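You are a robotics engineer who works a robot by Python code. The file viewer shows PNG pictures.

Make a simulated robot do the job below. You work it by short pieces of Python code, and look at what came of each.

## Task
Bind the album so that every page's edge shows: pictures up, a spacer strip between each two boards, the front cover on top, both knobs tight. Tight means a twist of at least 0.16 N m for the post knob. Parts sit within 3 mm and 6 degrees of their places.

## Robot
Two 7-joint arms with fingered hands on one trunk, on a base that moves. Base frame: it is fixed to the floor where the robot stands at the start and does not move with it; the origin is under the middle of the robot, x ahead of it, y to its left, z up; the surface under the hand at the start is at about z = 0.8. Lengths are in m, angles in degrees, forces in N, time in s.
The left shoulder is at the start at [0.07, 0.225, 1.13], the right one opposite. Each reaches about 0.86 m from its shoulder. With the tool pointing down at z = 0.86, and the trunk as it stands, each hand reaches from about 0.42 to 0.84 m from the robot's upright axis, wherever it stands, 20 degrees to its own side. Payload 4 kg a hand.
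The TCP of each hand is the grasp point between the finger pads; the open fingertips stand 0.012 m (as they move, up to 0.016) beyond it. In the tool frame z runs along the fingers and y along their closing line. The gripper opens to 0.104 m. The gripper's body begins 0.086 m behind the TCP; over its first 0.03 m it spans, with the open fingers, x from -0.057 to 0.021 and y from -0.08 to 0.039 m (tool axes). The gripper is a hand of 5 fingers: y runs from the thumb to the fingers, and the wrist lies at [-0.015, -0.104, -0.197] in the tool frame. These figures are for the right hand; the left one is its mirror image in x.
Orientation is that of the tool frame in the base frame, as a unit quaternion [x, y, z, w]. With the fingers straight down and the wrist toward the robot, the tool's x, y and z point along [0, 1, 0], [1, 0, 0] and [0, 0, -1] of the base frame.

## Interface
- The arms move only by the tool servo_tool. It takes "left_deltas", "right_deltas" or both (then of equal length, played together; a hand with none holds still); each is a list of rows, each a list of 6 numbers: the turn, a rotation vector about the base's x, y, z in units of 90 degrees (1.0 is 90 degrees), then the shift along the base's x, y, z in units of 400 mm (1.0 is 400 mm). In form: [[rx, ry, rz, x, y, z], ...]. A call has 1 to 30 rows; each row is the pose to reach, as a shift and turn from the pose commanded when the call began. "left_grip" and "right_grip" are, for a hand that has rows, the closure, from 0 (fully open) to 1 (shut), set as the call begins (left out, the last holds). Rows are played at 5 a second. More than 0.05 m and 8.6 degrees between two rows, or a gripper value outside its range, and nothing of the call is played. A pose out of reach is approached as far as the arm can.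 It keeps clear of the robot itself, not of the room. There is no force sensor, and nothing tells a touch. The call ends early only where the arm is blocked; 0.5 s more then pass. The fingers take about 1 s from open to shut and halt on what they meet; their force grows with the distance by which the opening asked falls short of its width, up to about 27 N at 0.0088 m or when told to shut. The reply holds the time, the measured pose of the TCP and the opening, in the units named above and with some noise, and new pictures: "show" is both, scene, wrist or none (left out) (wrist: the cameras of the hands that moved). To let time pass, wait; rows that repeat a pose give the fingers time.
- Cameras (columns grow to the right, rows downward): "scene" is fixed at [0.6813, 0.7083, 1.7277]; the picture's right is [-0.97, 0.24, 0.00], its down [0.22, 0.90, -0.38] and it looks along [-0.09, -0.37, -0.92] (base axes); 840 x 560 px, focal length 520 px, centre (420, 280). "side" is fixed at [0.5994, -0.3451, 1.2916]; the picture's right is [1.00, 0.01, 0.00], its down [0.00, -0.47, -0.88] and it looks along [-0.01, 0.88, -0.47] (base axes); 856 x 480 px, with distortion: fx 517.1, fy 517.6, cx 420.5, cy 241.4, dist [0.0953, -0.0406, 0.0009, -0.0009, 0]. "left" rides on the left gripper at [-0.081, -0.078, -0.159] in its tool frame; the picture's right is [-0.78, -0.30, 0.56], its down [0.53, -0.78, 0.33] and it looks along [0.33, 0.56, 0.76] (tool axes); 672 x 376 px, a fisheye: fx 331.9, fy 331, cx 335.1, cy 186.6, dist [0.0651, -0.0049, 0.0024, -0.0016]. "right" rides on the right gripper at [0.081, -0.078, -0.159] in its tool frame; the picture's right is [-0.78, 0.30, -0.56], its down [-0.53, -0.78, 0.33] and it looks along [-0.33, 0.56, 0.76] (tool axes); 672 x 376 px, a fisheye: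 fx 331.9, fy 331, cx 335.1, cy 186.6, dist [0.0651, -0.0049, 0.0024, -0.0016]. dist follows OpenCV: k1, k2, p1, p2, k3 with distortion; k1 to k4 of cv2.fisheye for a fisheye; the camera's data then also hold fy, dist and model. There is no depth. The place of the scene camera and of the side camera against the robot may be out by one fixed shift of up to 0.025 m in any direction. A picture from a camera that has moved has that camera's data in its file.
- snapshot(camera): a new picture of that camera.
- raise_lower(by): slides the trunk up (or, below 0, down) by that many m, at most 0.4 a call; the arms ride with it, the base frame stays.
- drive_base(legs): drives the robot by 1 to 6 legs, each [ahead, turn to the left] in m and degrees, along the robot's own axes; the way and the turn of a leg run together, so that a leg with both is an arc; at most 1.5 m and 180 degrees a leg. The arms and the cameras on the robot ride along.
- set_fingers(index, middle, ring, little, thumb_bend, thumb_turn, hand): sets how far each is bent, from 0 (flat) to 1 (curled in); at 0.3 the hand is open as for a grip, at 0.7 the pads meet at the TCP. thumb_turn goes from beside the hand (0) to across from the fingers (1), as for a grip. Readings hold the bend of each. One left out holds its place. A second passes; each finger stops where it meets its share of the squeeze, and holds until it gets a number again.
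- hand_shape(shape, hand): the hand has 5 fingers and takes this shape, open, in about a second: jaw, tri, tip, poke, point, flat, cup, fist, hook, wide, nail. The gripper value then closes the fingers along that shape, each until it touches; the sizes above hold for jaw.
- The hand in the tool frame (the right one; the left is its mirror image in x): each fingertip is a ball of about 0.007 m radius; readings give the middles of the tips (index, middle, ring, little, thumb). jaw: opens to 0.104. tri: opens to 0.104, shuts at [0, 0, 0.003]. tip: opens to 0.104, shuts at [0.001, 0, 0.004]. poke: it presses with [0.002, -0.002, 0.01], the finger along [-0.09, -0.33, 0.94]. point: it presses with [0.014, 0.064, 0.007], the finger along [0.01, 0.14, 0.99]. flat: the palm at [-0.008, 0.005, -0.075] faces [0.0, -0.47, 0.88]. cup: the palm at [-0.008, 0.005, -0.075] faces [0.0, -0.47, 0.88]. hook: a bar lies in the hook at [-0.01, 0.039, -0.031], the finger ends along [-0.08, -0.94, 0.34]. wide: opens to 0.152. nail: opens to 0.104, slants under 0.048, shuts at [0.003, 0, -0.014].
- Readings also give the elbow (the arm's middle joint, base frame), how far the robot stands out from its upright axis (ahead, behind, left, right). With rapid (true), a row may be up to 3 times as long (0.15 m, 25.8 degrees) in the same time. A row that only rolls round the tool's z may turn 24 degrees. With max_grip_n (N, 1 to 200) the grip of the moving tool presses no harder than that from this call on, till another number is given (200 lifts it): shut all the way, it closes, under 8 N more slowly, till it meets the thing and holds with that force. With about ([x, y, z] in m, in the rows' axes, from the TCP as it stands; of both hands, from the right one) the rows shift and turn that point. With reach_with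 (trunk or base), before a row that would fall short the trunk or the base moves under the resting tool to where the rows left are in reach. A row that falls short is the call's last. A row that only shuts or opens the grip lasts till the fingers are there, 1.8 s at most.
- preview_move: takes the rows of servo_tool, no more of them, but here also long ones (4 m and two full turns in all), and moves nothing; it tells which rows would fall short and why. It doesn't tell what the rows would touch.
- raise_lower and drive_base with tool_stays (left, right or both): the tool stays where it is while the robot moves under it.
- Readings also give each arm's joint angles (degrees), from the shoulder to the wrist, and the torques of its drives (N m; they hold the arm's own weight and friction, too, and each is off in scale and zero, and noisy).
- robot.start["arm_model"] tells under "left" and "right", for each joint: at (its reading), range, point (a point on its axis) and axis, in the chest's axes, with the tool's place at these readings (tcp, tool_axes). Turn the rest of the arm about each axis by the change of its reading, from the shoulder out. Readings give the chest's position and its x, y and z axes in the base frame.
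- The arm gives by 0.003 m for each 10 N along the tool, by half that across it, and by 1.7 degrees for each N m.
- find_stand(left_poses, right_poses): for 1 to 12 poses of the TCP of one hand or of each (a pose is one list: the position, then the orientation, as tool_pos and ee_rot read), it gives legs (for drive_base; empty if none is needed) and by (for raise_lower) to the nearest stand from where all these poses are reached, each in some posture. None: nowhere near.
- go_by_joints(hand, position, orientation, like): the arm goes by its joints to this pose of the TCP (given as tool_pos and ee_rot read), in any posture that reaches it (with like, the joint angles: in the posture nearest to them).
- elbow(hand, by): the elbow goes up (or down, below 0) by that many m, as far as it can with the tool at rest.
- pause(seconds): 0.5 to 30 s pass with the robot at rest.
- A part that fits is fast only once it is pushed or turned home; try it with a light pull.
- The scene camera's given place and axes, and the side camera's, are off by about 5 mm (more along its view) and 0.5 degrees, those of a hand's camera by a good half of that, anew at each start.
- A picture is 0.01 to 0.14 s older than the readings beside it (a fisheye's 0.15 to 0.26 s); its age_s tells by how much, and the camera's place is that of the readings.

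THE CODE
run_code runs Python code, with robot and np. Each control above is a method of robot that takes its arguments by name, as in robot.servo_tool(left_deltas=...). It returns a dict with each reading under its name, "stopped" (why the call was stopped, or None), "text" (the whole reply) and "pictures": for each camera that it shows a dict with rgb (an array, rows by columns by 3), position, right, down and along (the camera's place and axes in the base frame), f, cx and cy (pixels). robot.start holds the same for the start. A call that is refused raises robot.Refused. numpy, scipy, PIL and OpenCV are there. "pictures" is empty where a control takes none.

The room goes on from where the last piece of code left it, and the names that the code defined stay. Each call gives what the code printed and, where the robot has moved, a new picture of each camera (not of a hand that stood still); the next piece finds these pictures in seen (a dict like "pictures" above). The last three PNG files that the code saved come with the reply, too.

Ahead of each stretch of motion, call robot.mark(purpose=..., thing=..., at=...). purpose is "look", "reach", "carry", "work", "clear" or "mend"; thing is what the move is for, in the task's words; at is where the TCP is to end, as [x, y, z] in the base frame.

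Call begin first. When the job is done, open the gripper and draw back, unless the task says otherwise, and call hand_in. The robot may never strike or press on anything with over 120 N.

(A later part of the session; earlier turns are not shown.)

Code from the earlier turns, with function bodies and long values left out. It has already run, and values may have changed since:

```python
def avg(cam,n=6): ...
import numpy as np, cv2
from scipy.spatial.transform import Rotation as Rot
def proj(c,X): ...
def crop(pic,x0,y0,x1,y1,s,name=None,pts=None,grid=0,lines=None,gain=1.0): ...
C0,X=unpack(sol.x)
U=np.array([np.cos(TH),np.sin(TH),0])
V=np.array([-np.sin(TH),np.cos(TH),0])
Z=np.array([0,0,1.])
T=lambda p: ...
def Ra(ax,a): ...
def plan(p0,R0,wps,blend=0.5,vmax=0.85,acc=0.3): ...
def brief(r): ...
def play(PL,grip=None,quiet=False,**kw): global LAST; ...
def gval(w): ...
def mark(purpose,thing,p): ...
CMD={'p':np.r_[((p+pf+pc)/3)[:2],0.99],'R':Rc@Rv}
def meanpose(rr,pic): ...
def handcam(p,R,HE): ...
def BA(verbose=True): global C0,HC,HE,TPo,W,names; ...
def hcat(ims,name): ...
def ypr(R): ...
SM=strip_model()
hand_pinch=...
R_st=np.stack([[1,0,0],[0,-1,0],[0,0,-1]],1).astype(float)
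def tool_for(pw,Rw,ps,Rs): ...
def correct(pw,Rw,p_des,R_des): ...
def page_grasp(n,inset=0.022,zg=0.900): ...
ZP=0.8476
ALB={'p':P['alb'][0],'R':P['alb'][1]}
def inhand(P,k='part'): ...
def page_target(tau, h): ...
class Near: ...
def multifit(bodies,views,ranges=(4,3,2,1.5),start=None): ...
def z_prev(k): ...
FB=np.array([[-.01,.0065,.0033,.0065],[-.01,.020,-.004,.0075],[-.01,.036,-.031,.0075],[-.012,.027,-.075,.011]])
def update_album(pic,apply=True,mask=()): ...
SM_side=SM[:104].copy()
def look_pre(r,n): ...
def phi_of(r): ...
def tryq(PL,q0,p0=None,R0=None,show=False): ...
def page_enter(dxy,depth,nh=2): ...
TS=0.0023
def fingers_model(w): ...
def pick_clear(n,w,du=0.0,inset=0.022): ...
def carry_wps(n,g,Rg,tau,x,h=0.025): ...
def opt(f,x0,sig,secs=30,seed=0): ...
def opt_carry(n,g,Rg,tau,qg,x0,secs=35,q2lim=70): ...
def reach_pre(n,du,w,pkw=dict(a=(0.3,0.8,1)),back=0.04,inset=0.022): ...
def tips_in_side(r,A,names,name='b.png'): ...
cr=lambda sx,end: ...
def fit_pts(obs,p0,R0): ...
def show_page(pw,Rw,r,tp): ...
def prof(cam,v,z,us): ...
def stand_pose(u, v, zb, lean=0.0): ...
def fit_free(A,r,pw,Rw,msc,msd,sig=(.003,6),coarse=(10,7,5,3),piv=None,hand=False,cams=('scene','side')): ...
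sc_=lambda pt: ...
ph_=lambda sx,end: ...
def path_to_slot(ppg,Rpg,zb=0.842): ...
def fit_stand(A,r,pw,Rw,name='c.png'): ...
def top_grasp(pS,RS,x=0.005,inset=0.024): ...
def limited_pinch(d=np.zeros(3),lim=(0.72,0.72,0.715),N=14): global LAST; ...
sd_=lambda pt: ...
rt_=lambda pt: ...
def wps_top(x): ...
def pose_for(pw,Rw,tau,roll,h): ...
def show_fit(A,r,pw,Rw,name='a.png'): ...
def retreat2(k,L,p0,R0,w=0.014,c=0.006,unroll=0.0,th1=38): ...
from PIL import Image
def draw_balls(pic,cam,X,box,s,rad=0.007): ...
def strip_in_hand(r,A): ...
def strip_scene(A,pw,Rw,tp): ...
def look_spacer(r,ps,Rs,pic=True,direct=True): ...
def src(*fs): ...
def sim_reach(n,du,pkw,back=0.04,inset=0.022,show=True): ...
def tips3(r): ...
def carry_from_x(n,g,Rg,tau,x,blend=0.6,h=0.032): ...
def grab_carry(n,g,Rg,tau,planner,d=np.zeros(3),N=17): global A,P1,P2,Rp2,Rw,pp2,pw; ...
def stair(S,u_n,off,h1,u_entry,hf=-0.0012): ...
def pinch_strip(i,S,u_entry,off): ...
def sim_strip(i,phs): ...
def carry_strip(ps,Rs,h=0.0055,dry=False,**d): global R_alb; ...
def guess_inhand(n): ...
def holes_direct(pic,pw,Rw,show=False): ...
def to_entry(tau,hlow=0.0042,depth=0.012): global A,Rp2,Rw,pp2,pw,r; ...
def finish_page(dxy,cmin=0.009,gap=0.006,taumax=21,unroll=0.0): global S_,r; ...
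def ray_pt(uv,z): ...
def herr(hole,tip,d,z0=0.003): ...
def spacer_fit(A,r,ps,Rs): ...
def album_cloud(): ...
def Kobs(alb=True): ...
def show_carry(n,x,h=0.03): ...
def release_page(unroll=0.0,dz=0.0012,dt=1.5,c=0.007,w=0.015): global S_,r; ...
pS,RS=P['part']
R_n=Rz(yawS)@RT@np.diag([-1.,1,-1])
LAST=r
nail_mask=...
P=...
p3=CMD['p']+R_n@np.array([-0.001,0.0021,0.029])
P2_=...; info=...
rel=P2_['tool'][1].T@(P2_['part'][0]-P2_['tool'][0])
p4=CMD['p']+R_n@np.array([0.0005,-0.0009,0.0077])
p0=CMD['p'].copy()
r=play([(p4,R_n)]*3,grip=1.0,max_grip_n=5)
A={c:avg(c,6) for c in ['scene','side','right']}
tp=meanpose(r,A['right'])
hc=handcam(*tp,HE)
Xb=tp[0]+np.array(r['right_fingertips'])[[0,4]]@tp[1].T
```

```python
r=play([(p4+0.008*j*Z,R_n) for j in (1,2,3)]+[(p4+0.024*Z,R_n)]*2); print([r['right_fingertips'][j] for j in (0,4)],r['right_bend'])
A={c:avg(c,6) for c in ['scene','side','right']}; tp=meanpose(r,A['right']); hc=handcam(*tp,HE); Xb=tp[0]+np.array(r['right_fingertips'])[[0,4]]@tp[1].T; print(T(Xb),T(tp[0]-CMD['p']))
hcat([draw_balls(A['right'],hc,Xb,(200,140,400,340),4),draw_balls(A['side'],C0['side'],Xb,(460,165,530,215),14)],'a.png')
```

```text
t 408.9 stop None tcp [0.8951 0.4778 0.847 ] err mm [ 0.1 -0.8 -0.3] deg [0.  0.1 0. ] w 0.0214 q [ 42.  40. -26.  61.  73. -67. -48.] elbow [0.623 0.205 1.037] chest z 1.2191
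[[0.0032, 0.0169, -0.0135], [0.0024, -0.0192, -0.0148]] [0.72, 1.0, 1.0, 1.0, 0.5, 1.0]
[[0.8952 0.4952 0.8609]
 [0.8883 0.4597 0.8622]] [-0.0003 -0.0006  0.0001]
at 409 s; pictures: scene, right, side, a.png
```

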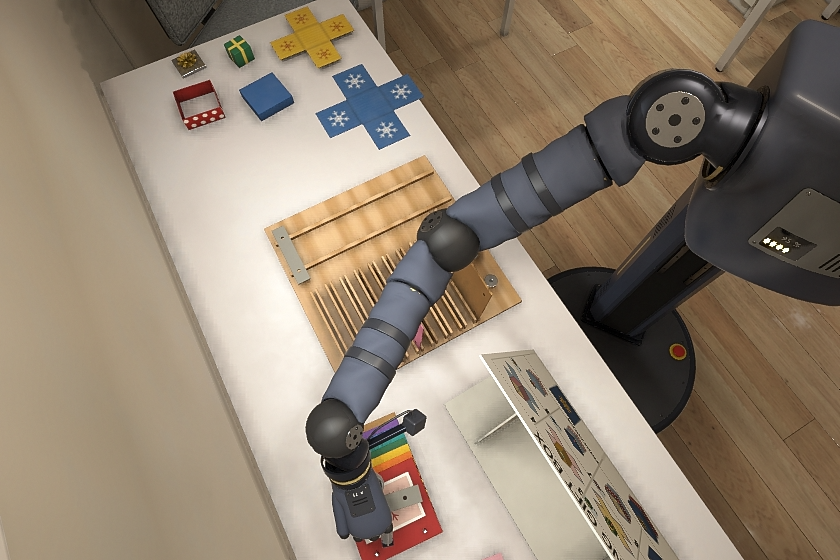

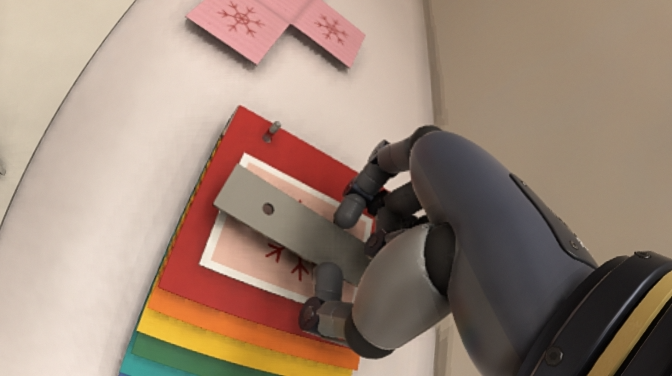

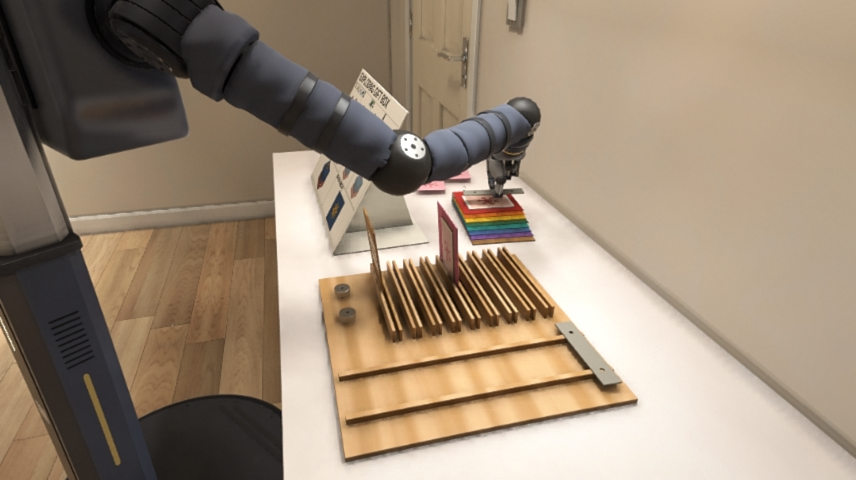

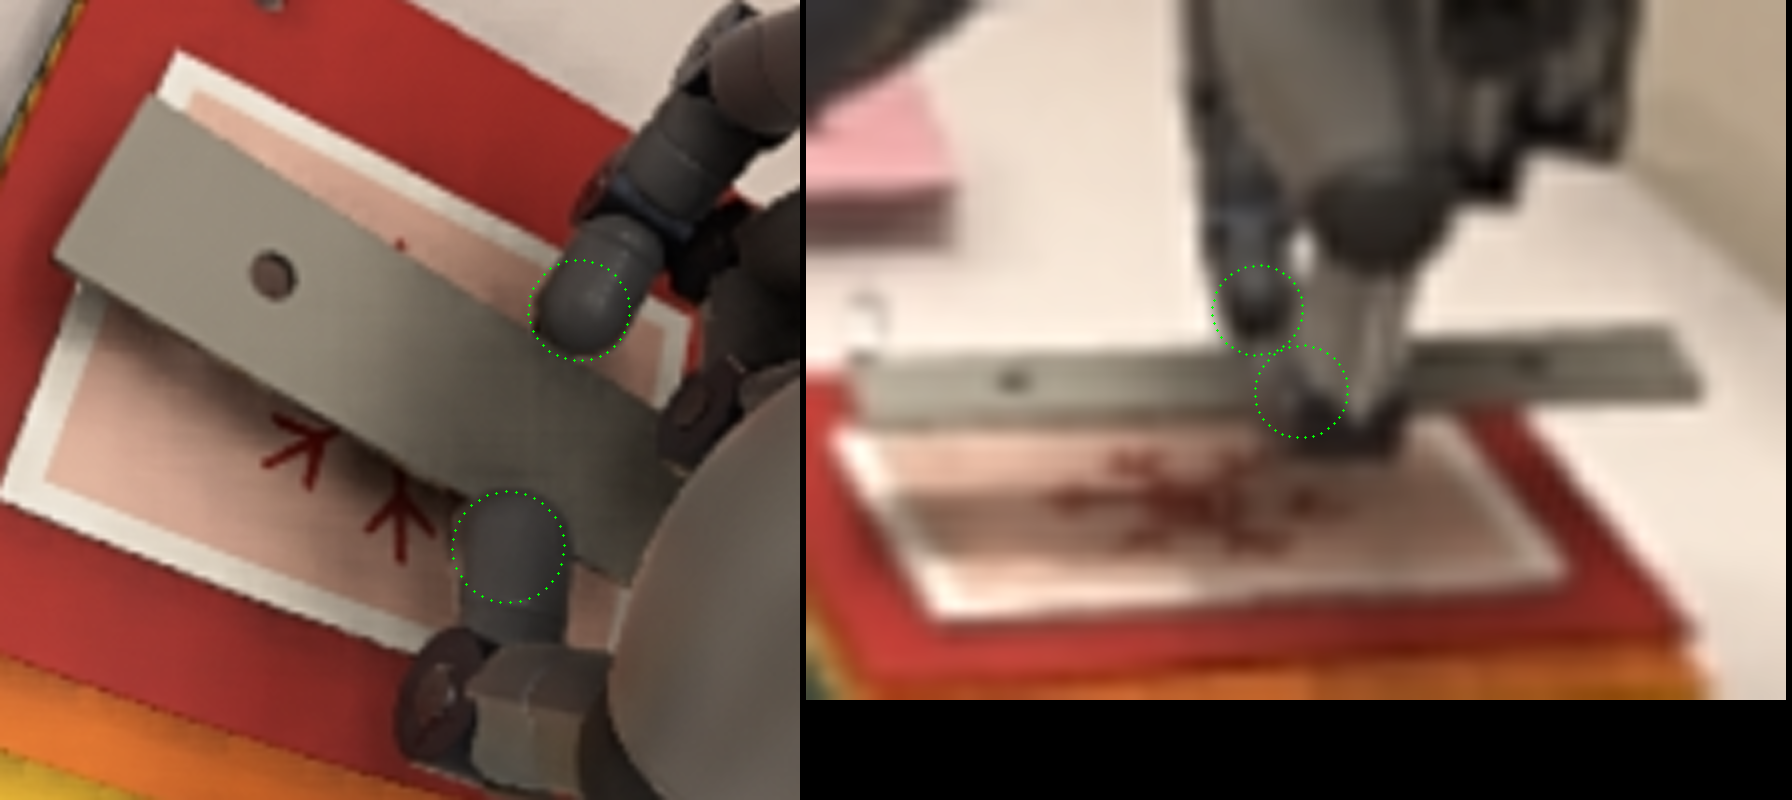

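```python
nail_mask=[[(331,228),(331,190),(370,130),(672,120),(672,376),(290,376),(290,300),(308,290),(308,260),(345,258),(358,250),(355,232)]]
def spacer_fit(A,r,ps,Rs,mask=None):
    tp=meanpose(r,A['right']); p0,R0=tp[0]+tp[1]@ps,tp[1]@Rs
    uv=proj(C0['scene'],[p0])[0]
    m_sc=[uv+np.array([(-80,-60),(-8,-60),(8,-12),(20,8),(30,40),(-80,40)])]
    uv=proj(C0['side'],[p0])[0]
    m_sd=[uv+np.array([(-12,-30),(11,-30),(11,12),(-12,12)])]
    bod={'tool':(*tp,[.002,.002,.0003]+[.12]*3),'part':(p0,R0,[.003,.003,.001,1,1.0,3])}
    views=[(A['right']['rgbf'],'tool',SM,'part',HMASK,0.6),(A['scene']['rgbf'],C0['scene'],SM[:84],'part',m_sc,0.25),(Near(A['side']['rgbf']),C0['side'],SM_side,'part',m_sd,0.4)]
    P,info=multifit(bod,views)
    return P,info,tp
HMASK=nail_mask; R_alb=ALB['R']@np.diag([-1.,-1,1])
ps=np.array([0.0025,-0.001,-0.0098]); Rs=R_n.T@RS
P,info,tp=spacer_fit(A,r,ps,Rs); pw,Rw=P['part']; ps,Rs=inhand(P); print(info,T(pw),ypr(Rw@R_alb.T),ps,np.round(np.degrees(Rot.from_matrix(Rs@R_st.T).as_rotvec()),2))
Rt_=Ra(ALB['R'][:,1],0)@R_alb
p1,R1=correct(pw,Rw,np.r_[ALB['p'][:2],ZP+0.0055]+ALB['R']@np.array([-0.0006,-0.0005,0]),Rt_)
PL=plan(CMD['p'],CMD['R'],[(p1+0.005*Z-0.012*V,R1,0.3),(p1,R1,0.12)],blend=0.2); o=tryq(PL,LAST['right_joint angles'])[1][0]; print(len(PL),np.round(o[-1]),ypr(R1@R_n.T),[np.round(T(p),4).tolist() for p,R in PL])
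mark('carry','spacer strip',p1); r=play(PL+[PL[-1]]*3); print([r['right_fingertips'][j] for j in (0,4)])
pw,Rw,A=look_spacer(r,ps,Rs)
```

```text
[(59, 61, 0.11, 0.11), (27, 29, 0.19, 0.2), (69, 70, 0.14, 0.02)] [0.8909 0.478  0.8573] [-0.17 -1.73 -6.47] [ 0.003  -0.0008 -0.0098] [-0.06 -1.84  0.19]
7 [ 50.  31. -30.  49.  72. -70. -55.] [0.17 1.73 6.47] [[0.8945, 0.4845, 0.8474], [0.8934, 0.4977, 0.8476], [0.8923, 0.5111, 0.8477], [0.8914, 0.5242, 0.847], [0.8911, 0.531, 0.8458], [0.891, 0.5361, 0.8443], [0.8909, 0.54, 0.843]]
t 411.0 stop None tcp [0.89  0.54  0.843] err mm [-0.9 -0.   0. ] deg [-0.  -0.2 -0. ] w 0.0214 q [ 50.  31. -29.  49.  72. -69. -55.] elbow [0.635 0.271 1.05 ] chest z 1.2191
[[0.0032, 0.0169, -0.0135], [0.0024, -0.0192, -0.0148]]
[(58, 61, 0.1, 0.23), (29, 29, 0.05, 0.12), (66, 68, 0.11, 0.09)] tool-cmd [-1.1  0.2 -0.5] reading-cmd [-0.4  0.1 -0.6] [ 0.05 -0.16 -0.08]
 strip [-0.34 -0.81 -0.34] holes [[-0.82, 0.42, 2.98], [-0.83, -0.06, 4.16]] in hand [ 0.0029 -0.0008 -0.0096] [ 0.22 -2.42  0.33]
  scene only -0.26 [[-0.82, 0.42, 2.98], [-0.83, 0.06, 4.16]] [(31, 31, 0.06, 0.13)]
  scene only -0.2 [[1.76, 0.43, 3.02], [1.75, 0.15, 4.2]] [(49, 50, 0.1, 0.14)]
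at 411 s; pictures: scene, right, side, a.png
```

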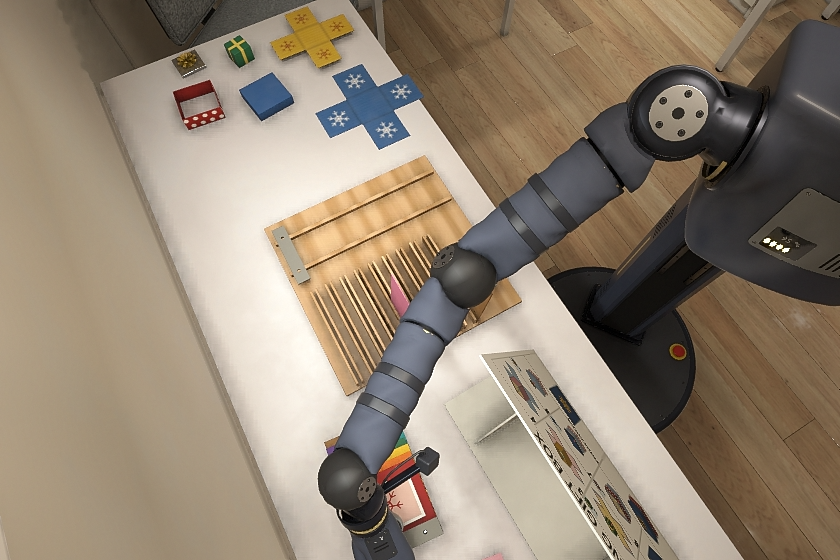

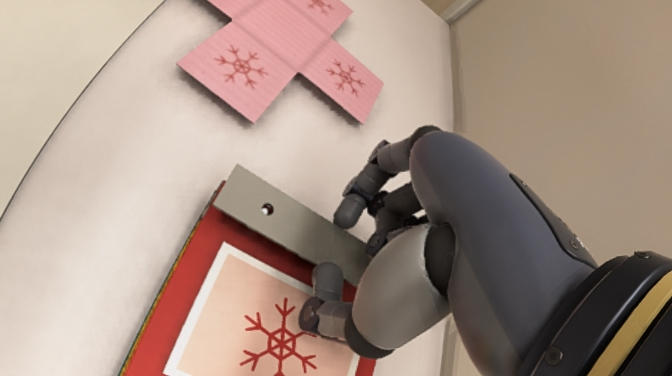

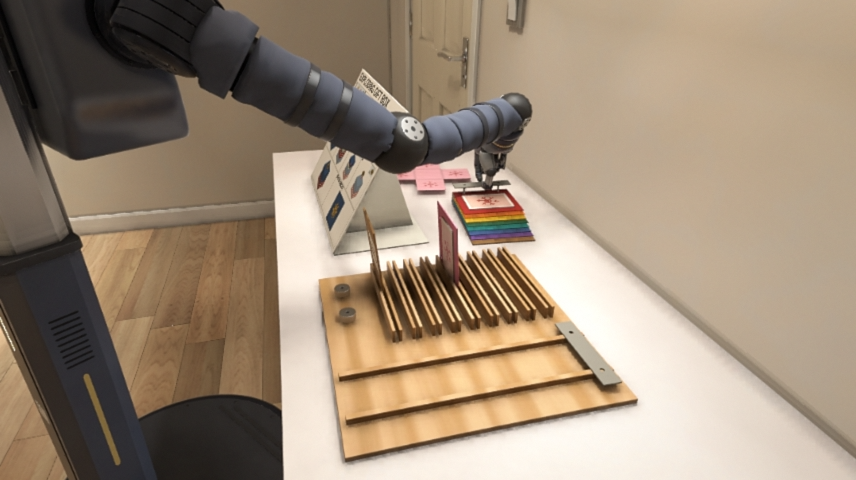

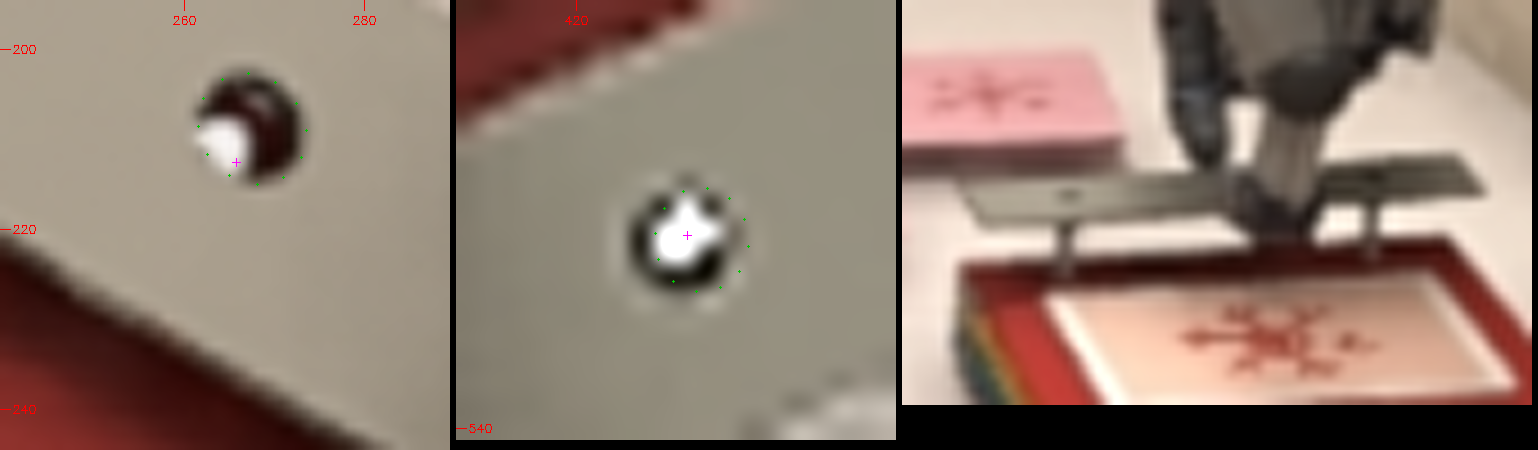

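```python
e=[(d,herr((267.2,208.9),(264.2,211.0),d/1000,z0=-0.0096).tolist()) for d in (3.5,2.5,1.7)]; print(e)
r=page_enter((-0.3,-0.2),0.0125); print([r['right_fingertips'][j] for j in (0,4)])
pw,Rw,A=look_spacer(r,ps,Rs)
```

```text
[(3.5, [0.09, 0.19]), (2.5, [0.32, 0.66]), (1.7, [0.51, 1.05])]
t 413.2 stop None tcp [0.8898 0.5393 0.8303] err mm [-0.8 -0.5 -0.2] deg [-0.  -0.2 -0. ] w 0.0214 q [ 50.  30. -29.  48.  72. -68. -56.] elbow [0.635 0.27  1.042] chest z 1.2191
[[0.0032, 0.0169, -0.0135], [0.0024, -0.0192, -0.0148]]
[(58, 61, 0.12, 0.07), (30, 30, 0.05, 0.12), (64, 68, 0.11, -0.19)] tool-cmd [-1.2  0.4 -0.1] reading-cmd [-0.5 -0.1 -0.2] [ 0.06 -0.19 -0.15]
 strip [-0.99 -0.98 -0.26] holes [[-1.36, -0.03, -8.49], [-1.38, -0.38, -6.98]] in hand [ 0.003  -0.0011 -0.0104] [ 0.85 -2.63  0.19]
  scene only -0.4 [[-1.36, -0.05, -8.49], [-1.38, -0.6, -6.98]] [(31, 31, 0.07, 0.11)]
  scene only -0.34 [[-0.79, -0.07, -8.47], [-0.8, -0.53, -6.97]] [(52, 52, 0.09, 0.08)]
at 413 s; pictures: scene, right, side, a.png
```

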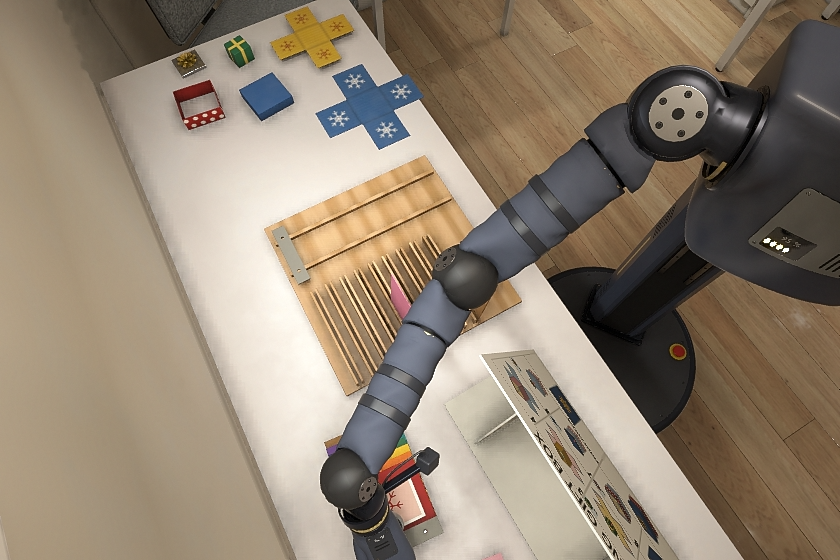

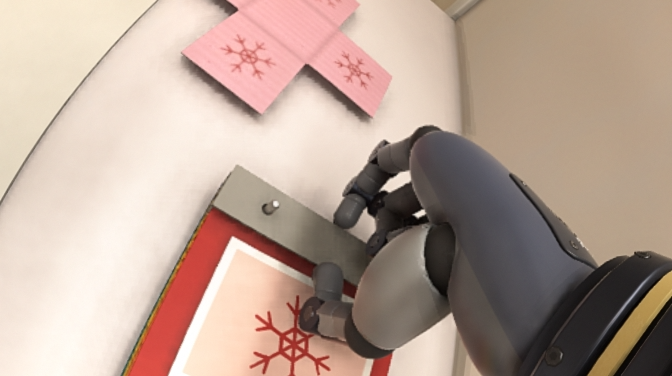

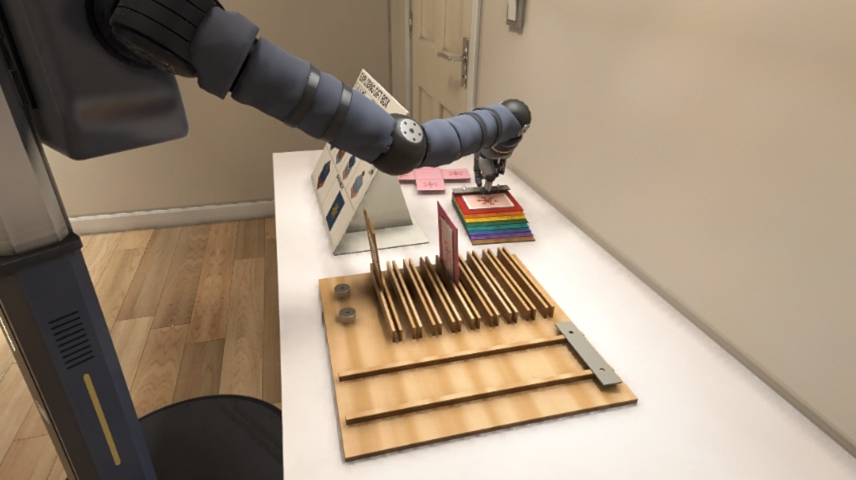

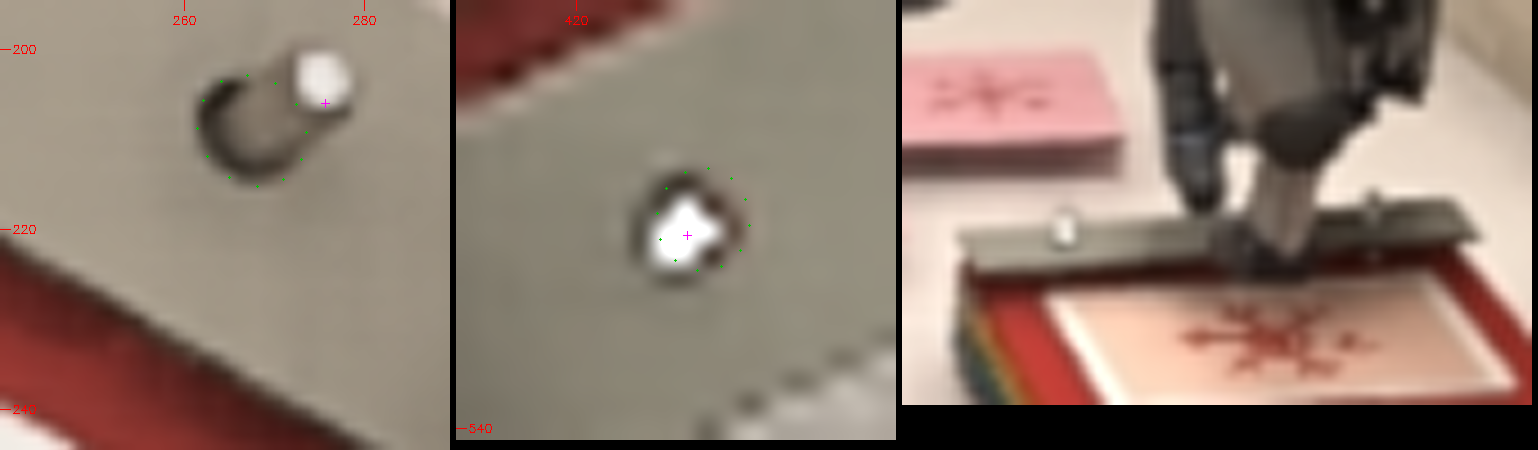

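```python
k=8
p1=np.r_[CMD['p'][:2],0.885]; mark('clear','spacer strip',p1)
r=play([(CMD['p'],CMD['R'])]*3+plan(CMD['p'],CMD['R'],[(p1,CMD['R'],0.5)]),grip=gval(0.036))
hcat([crop(avg('side',4),450,160,540,230,7),crop(avg('right',3),180,130,400,330,3),crop(avg('scene',4),330,480,450,560,6)],'a.png')
print(np.round(r['right_joint angles']),phi_of(r))
n='pink'
print(pick_clear(n,0.016,0,0.022))
for pkw in (dict(a=(0.3,0.8,1)),):
    g,Rg,qg=sim_reach(n,0,pkw,inset=0.022)
```

```text
t 415.7 stop None tcp [0.8902 0.5399 0.8842] err mm [-0.4  0.1 -0.8] deg [-0.  -0.2 -0. ] w 0.0355 q [ 52.  33. -29.  55.  71. -73. -50.] elbow [0.643 0.261 1.057] chest z 1.2191
[ 52.  33. -29.  55.  71. -73. -50.] 43.0
{'fingers-pink': np.float64(5.3), 'thumb-pink': np.float64(5.2)}
{'a': (0.3, 0.8, 1)} 20 [[-27, 19, 52, 84, 128, -70, -13], [-27, 19, 52, 84, 128, -70, -13], [-23, 16, 57, 84, 121, -74, -9]] maxq2 54 minq6 -80 {'hand-rack': (0.029, 16), 'hand-posts': (0.039, 1)}
at 416 s; pictures: scene, right, side
```

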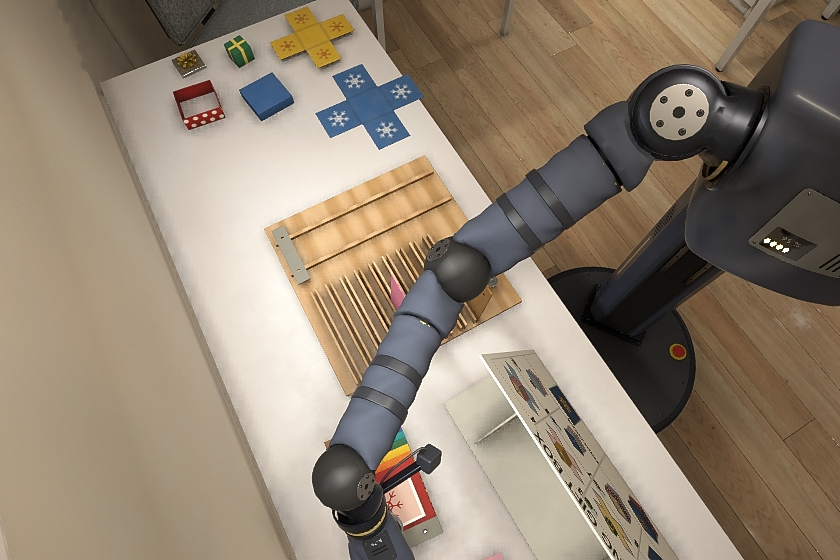

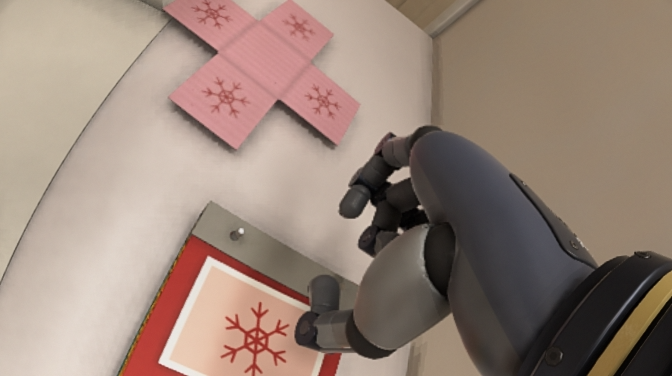

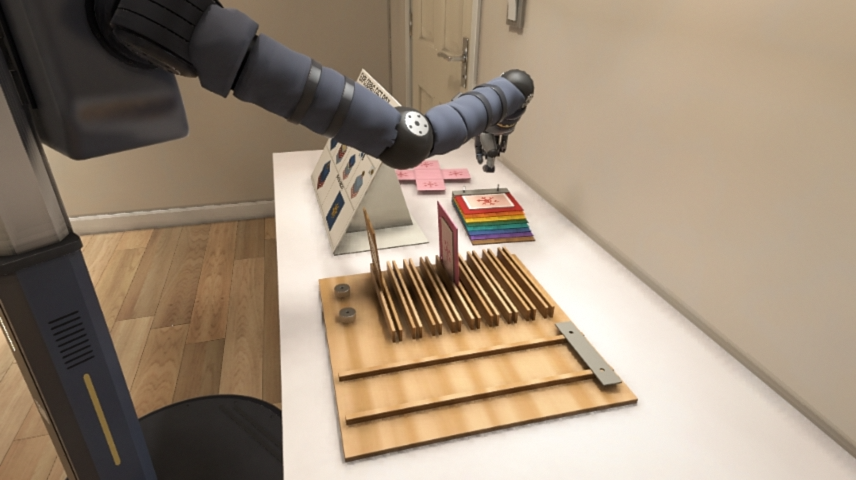

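```python
mark('reach','pink page',g)
r=robot.hand_shape(shape='tri',hand='right'); LAST=r; brief(r)
HMASK=hand_pinch
r,g,Rg=reach_pre('pink',0,0.016,inset=0.022)
A=look_pre(r,'pink'); tips_in_side(r,A,['pink'])
S_={'scene':avg('scene',8),'side':avg('side',8)}; update_album(S_['scene']); ALB['p']+=0.00015*V
Image.fromarray(hcat([crop(S_['scene'],310,400,460,560,5),crop(S_['side'],440,170,550,250,8)],'c.png')) if 0 else hcat([crop(S_['scene'],310,400,460,560,5),crop(S_['side'],440,170,550,250,8)],'c.png')
```

```text
t 416.6 stop None tcp [0.8902 0.5402 0.8843] err mm [-0.4  0.4 -0.7] deg [-0.  -0.2 -0. ] w 0.0947 q [ 52.  33. -29.  55.  71. -73. -50.] elbow [0.64  0.261 1.059] chest z 1.2191
reach 20 [[-28, 22, 55, 77, 131, -75, -14], [-28, 22, 55, 77, 131, -75, -14], [-24, 20, 59, 77, 125, -78, -11]] {'hand-rack': (0.029, 16), 'hand-posts': (0.039, 1)}
t 421.4 stop None tcp [0.71   0.1583 0.8996] err mm [-0.   1.  -0.4] deg [ 0.2 -0.1  0.2] w 0.0173 q [-28.  22.  54.  77. 132. -74. -15.] elbow [0.329 0.076 0.953] chest z 1.219
[[0.0086, 0.015, 0.0041], [-0.0094, 0.0151, 0.0042], [-0.0249, -0.0066, -0.0551], [-0.0369, -0.0076, -0.0617], [0.0006, -0.0157, 0.0033]]
tips [[0.7244, 0.1624, 0.9091], [0.7257, 0.1626, 0.8912], [0.6943, 0.1616, 0.8991]]
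pink face at z=.9 [0.71   0.1753 0.9   ]
blobs [0.888  0.5392 0.8476] -6.01 gap 0.08 | with edge [0.8879 0.539  0.8028] -5.95 [(46, 46, 0.09, 0.22)]
at 421 s; pictures: scene, right, side, a.png, b.png, c.png
```

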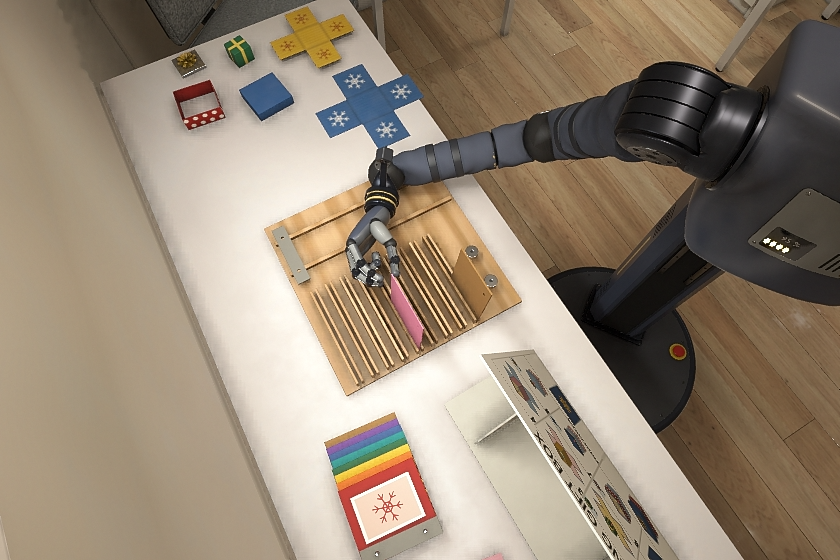

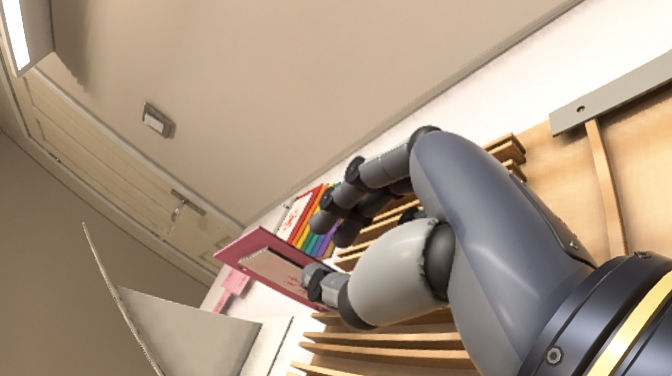

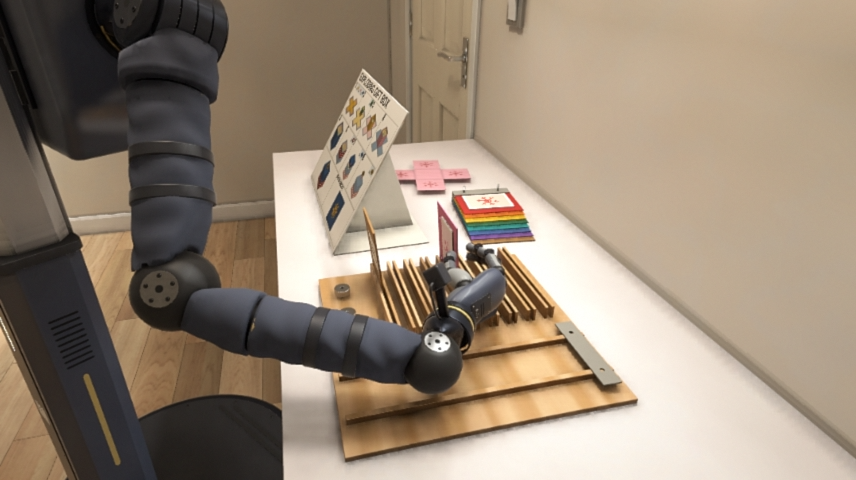

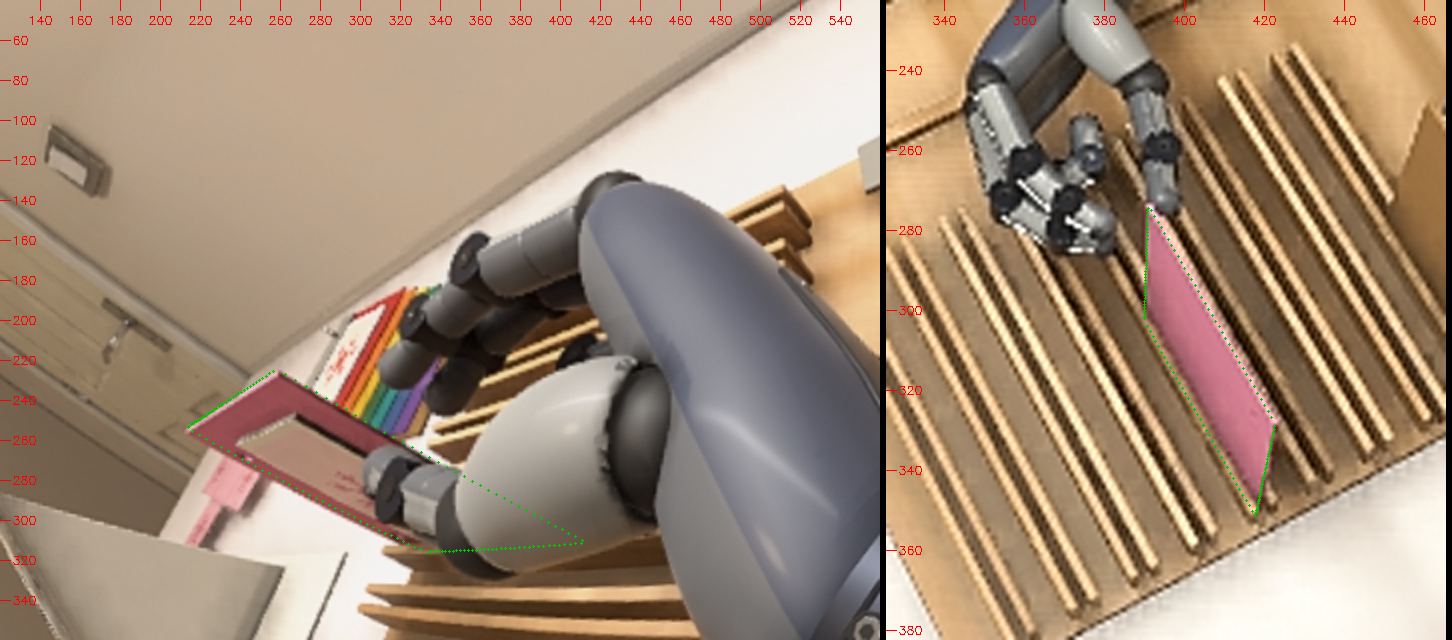

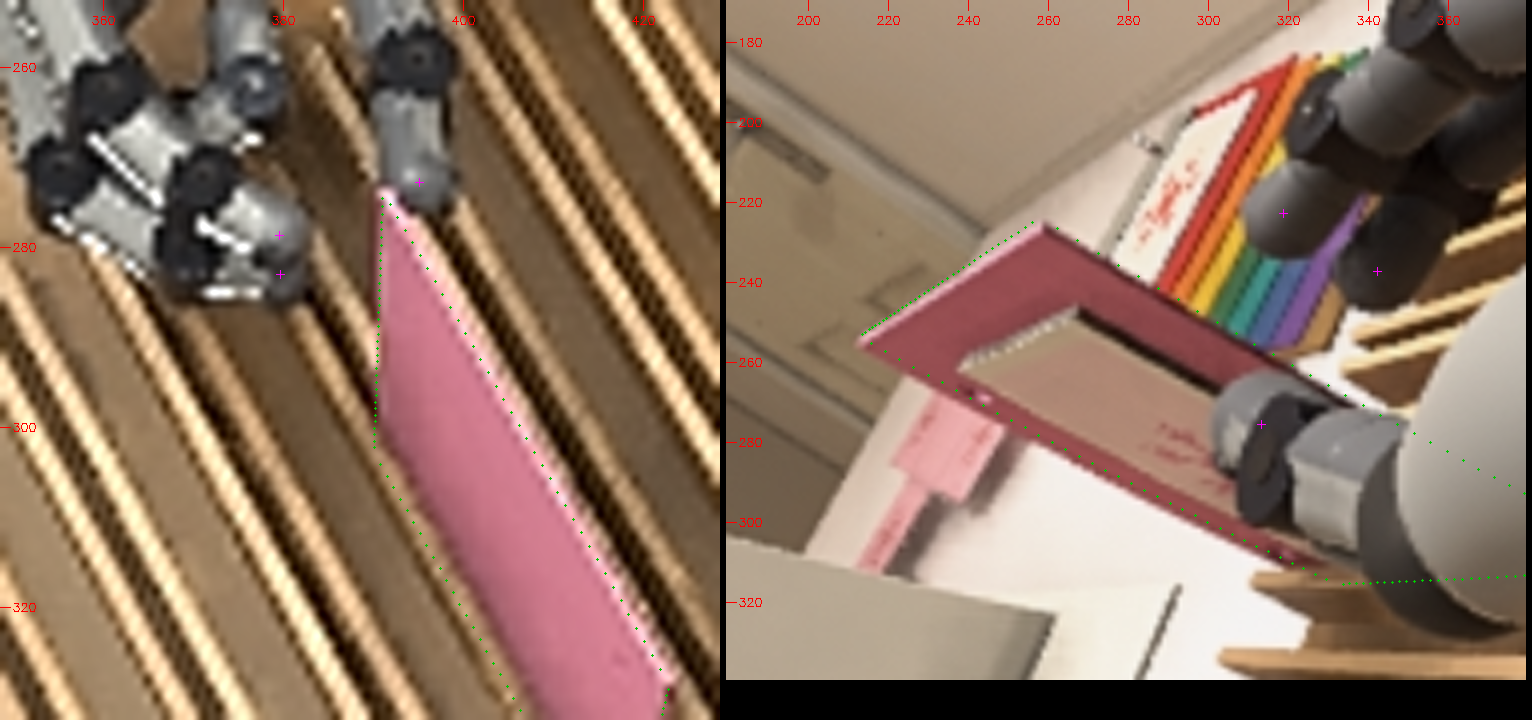

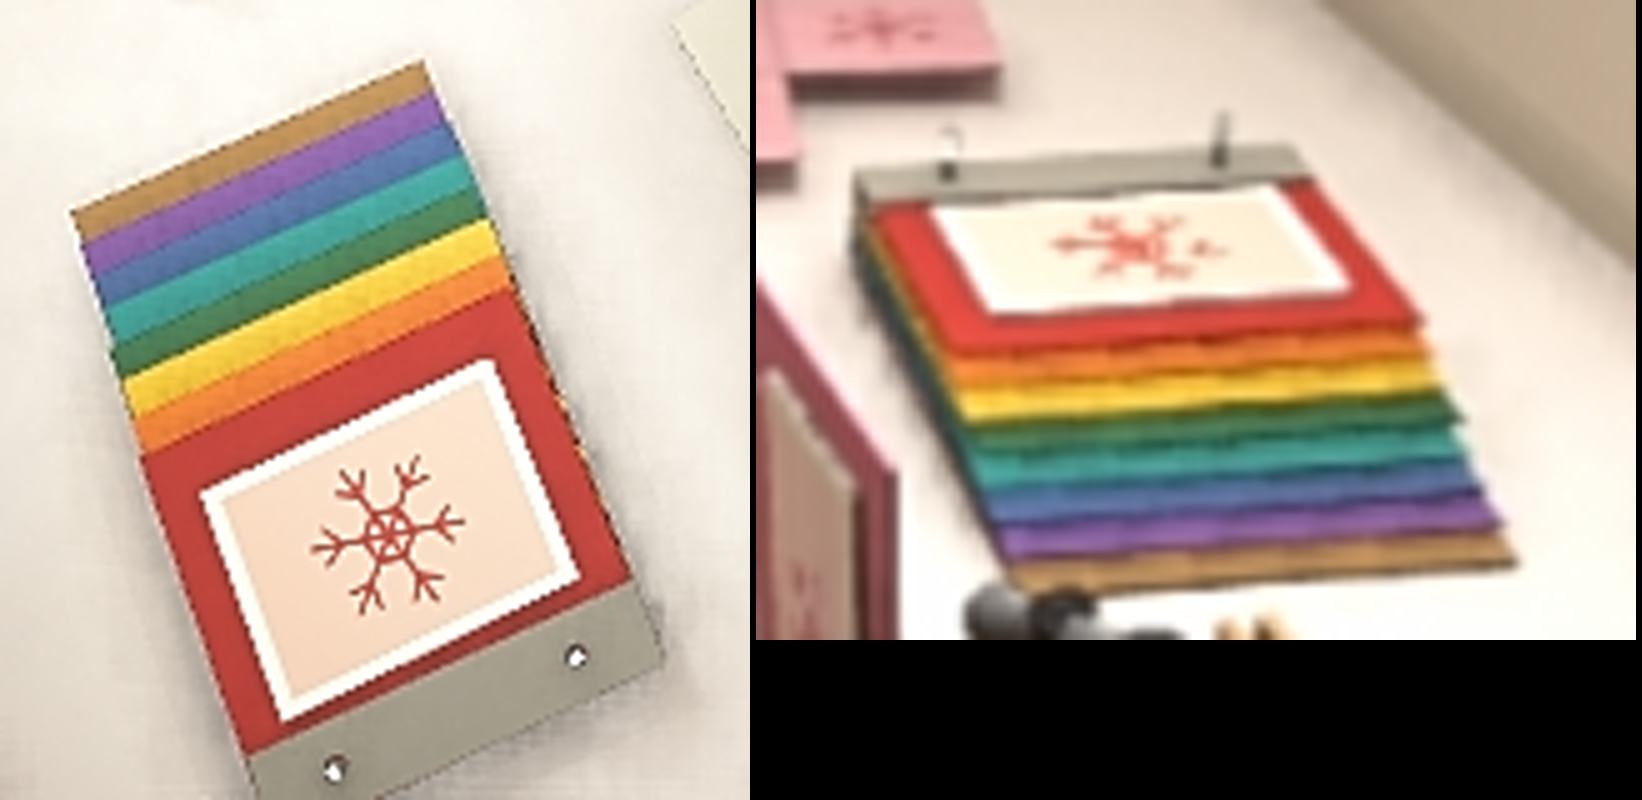

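```python
def under2(p,R,k,w=0.004):
    F=FB.copy(); F[:,1]+=np.array([1,.95,.8,0])*(w-0.004)/2
    F=np.r_[np.linspace(F[0],F[1],3),np.linspace(F[1],F[2],4)[1:],np.linspace(F[2],F[3],4)[1:]]; X=p+F[:,:3]@R.T; y=(X-ALB['p'])@ALB['R'][:,1]; z=X[:,2]; d=z-0.8005
    for j in range(1,k+1):
        Lj=0.204-0.012*(j-1)
        for y0,z0 in ((0.013-Lj,z_prev(j)),)+(((0.031-Lj,z_prev(j)+0.0025),) if j>1 else ()):
            d=np.minimum(d,np.hypot(np.maximum(y0-y,0),np.maximum(z-z0,0)))
    return d-F[:,3]
print(FB)
for n_,k_ in (('red',7),('pink',8),('cover',9)):
  for INSET in (0.022,0.012,0.008):
    out=[]
    for tau_ in (14,16,18,20):
        pp_,Rp_=guess_inhand(n_); h=z_prev(k_)+TS+0.0055-ZP; pT,RT_=tool_for(*page_target(tau_,h),pp_,Rp_); out.append((tau_,round(under2(pT,RT_,k_).min()*1000,1),round(under2(pT,RT_,k_,0.012).min()*1000,1)))
    print(n_,INSET,'h',round(h*1000,1),out)
```

```text
[[-0.01    0.0065  0.0033  0.0065]
 [-0.01    0.02   -0.004   0.0075]
 [-0.01    0.036  -0.031   0.0075]
 [-0.012   0.027  -0.075   0.011 ]]
red 0.022 h -11.2 [(14, np.float64(-0.9), np.float64(-3.1)), (16, np.float64(2.9), np.float64(0.6)), (18, np.float64(6.9), np.float64(4.0)), (20, np.float64(10.6), np.float64(7.5))]
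red 0.012 h -11.2 [(14, np.float64(3.7), np.float64(1.1)), (16, np.float64(7.8), np.float64(5.0)), (18, np.float64(11.9), np.float64(8.9)), (20, np.float64(15.9), np.float64(12.5))]
red 0.008 h -11.2 [(14, np.float64(6.4), np.float64(3.3)), (16, np.float64(10.2), np.float64(7.4)), (18, np.float64(14.2), np.float64(11.1)), (20, np.float64(17.7), np.float64(14.6))]
pink 0.022 h -6.9 [(14, np.float64(-3.6), np.float64(-6.8)), (16, np.float64(-0.3), np.float64(-3.2)), (18, np.float64(2.8), np.float64(0.0)), (20, np.float64(5.9), np.float64(3.0))]
pink 0.012 h -6.9 [(14, np.float64(0.5), np.float64(-1.6)), (16, np.float64(4.0), np.float64(1.5)), (18, np.float64(7.7), np.float64(4.6)), (20, np.float64(11.0), np.float64(7.7))]
pink 0.008 h -6.9 [(14, np.float64(3.0), np.float64(-0.4)), (16, np.float64(6.7), np.float64(3.3)), (18, np.float64(10.0), np.float64(7.0)), (20, np.float64(13.1), np.float64(10.1))]
cover 0.022 h -2.6 [(14, np.float64(-4.4), np.float64(-7.5)), (16, np.float64(-1.6), np.float64(-4.5)), (18, np.float64(1.0), np.float64(-1.6)), (20, np.float64(3.7), np.float64(0.9))]
cover 0.012 h -2.6 [(14, np.float64(-0.4), np.float64(-2.5)), (16, np.float64(2.7), np.float64(0.2)), (18, np.float64(6.0), np.float64(2.9)), (20, np.float64(8.9), np.float64(5.5))]
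cover 0.008 h -2.6 [(14, np.float64(2.2), np.float64(-1.2)), (16, np.float64(5.4), np.float64(2.0)), (18, np.float64(8.3), np.float64(5.3)), (20, np.float64(10.9), np.float64(8.1))]
at 421 s; pictures: none, as the robot has not moved
```

```python
INSET=0.0085; n='pink'; k=8; tau=16.5; ALBOBS=True
g,Rg=page_grasp(n,inset=INSET); g=g+0.0007*U; print(T(g),T(CMD['p']))
PLa=plan(CMD['p'],CMD['R'],[(g,Rg,0.3)]); qg=tryq(PLa,r['right_joint angles'])[1][0][-1]; print(np.round(qg))
x0=np.array([0.046,0.80,0.22,0.955,0.1,0.925,0.31,0.95,0.33,0,0.])
xP=np.array(opt_carry(n,g,Rg,tau,qg,x0,secs=55)); show_carry(n,xP)
```

```text
[0.7107 0.1838 0.9   ] [0.71   0.1573 0.9   ]
[-28.  20.  52.  82. 130. -71. -14.]
1097 evals (np.float64(14.998712422090938), np.float64(12.3), 0, 70, [40.0, 54.0, -35.0, 70.0, 87.0, -69.0, 129.0]) [0.045, 0.783, 0.228, 0.948, 0.143, 0.934, 0.308, 0.943, 0.463, -0.299, 0.028]
5 20 [[39, 54, -33, 70, 86, -70, 130], [39, 54, -33, 70, 86, -70, 130], [36, 50, -24, 70, 80, -75, 129]] maxq2 69 minq4 70 {'hand-album': (0.027, 19), 'held-rack': (0.023, 0), 'held-posts': (0.025, 17), 'held-album': (0.026, 10)}
at 421 s; pictures: none, as the robot has not moved
```

```python
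r=grab_carry(n,g,Rg,tau,lambda g_,R_:carry_from_x(n,g_,R_,tau,xP,h=0.028),N=16)
ALBOBS=False
print(holes_direct(A['scene'],pw,Rw))
```

```text
5 20 [[39, 54, -34, 70, 86, -70, 129], [39, 54, -33, 70, 86, -70, 129], [35, 49, -23, 70, 78, -75, 129]] maxq2 69 {'hand-album': (0.025, 19), 'held-rack': (0.023, 0), 'held-posts': (0.023, 17), 'held-album': (0.025, 10)}
t 422.4 stop None tcp [0.7103 0.1821 0.8996] err mm [-0.4 -1.7 -0.4] deg [ 0.2 -0.1  0.2] w 0.0173 q [-28.  20.  52.  82. 130. -71. -14.] elbow [0.321 0.083 0.945] chest z 1.219
t 424.3 stop None tcp [0.7104 0.1817 0.8996] err mm [-0.4 -2.1 -0.4] deg [ 0.3 -0.   0.1] w 0.0 q [-28.  20.  52.  82. 130. -71. -14.] elbow [0.321 0.083 0.945] chest z 1.219
tips [[8.3, 5.5, 3.8], [-8.5, 5.6, 4.0], [0.0, -5.1, 2.0]] roll -0 pitch 10 [0.7, 0.71, 1.0, 1.0, 0.7, 1.0]
t 425.9 stop None tcp [0.7152 0.1828 0.9458] err mm [-0.6 -1.   0.6] deg [ 0.1 -0.1  0.2] w 0.0 q [-31.  22.  54.  89. 131. -67.  -7.] elbow [0.315 0.069 0.956] chest z 1.2186
tips [[7.1, 5.7, 4.0], [-8.5, 5.6, 4.0], [0.0, -5.1, 2.0]] roll 0 pitch 11 [0.7, 0.71, 1.0, 1.0, 0.7, 1.0]
t 430.6 stop None tcp [0.9066 0.4543 0.901 ] err mm [-1.1  0.4 -0.7] deg [ 0.2 -0.1  0.1] w 0.0 q [ 39.  54. -33.  70.  86. -69. 129.] elbow [0.62  0.136 1.075] chest z 1.2202
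tips [[7.1, 5.7, 4.0], [-9.8, 4.8, 3.2], [0.0, -5.1, 2.0]] roll 3 pitch 9 [0.7, 0.71, 1.0, 1.0, 0.7, 1.0]
[(55, 64, 0.26, 0.22), (126, 136, 0.1, 0.05)] tool [0.9082 0.4541 0.9009] shift [ 0.0009  0.0003 -0.0004]
 page [0.8885 0.5409 0.8793] [-15.77   4.39   0.15] holes [[0.46, 1.86, 33.79], [0.23, 1.23, 27.72]] in hand [-0.0289 -0.0085  0.0865] [ 4.47 -1.11  3.36]
[[ 0.04  2.95]
 [-0.21  2.12]]
at 431 s; pictures: scene, right, side, a.png
```

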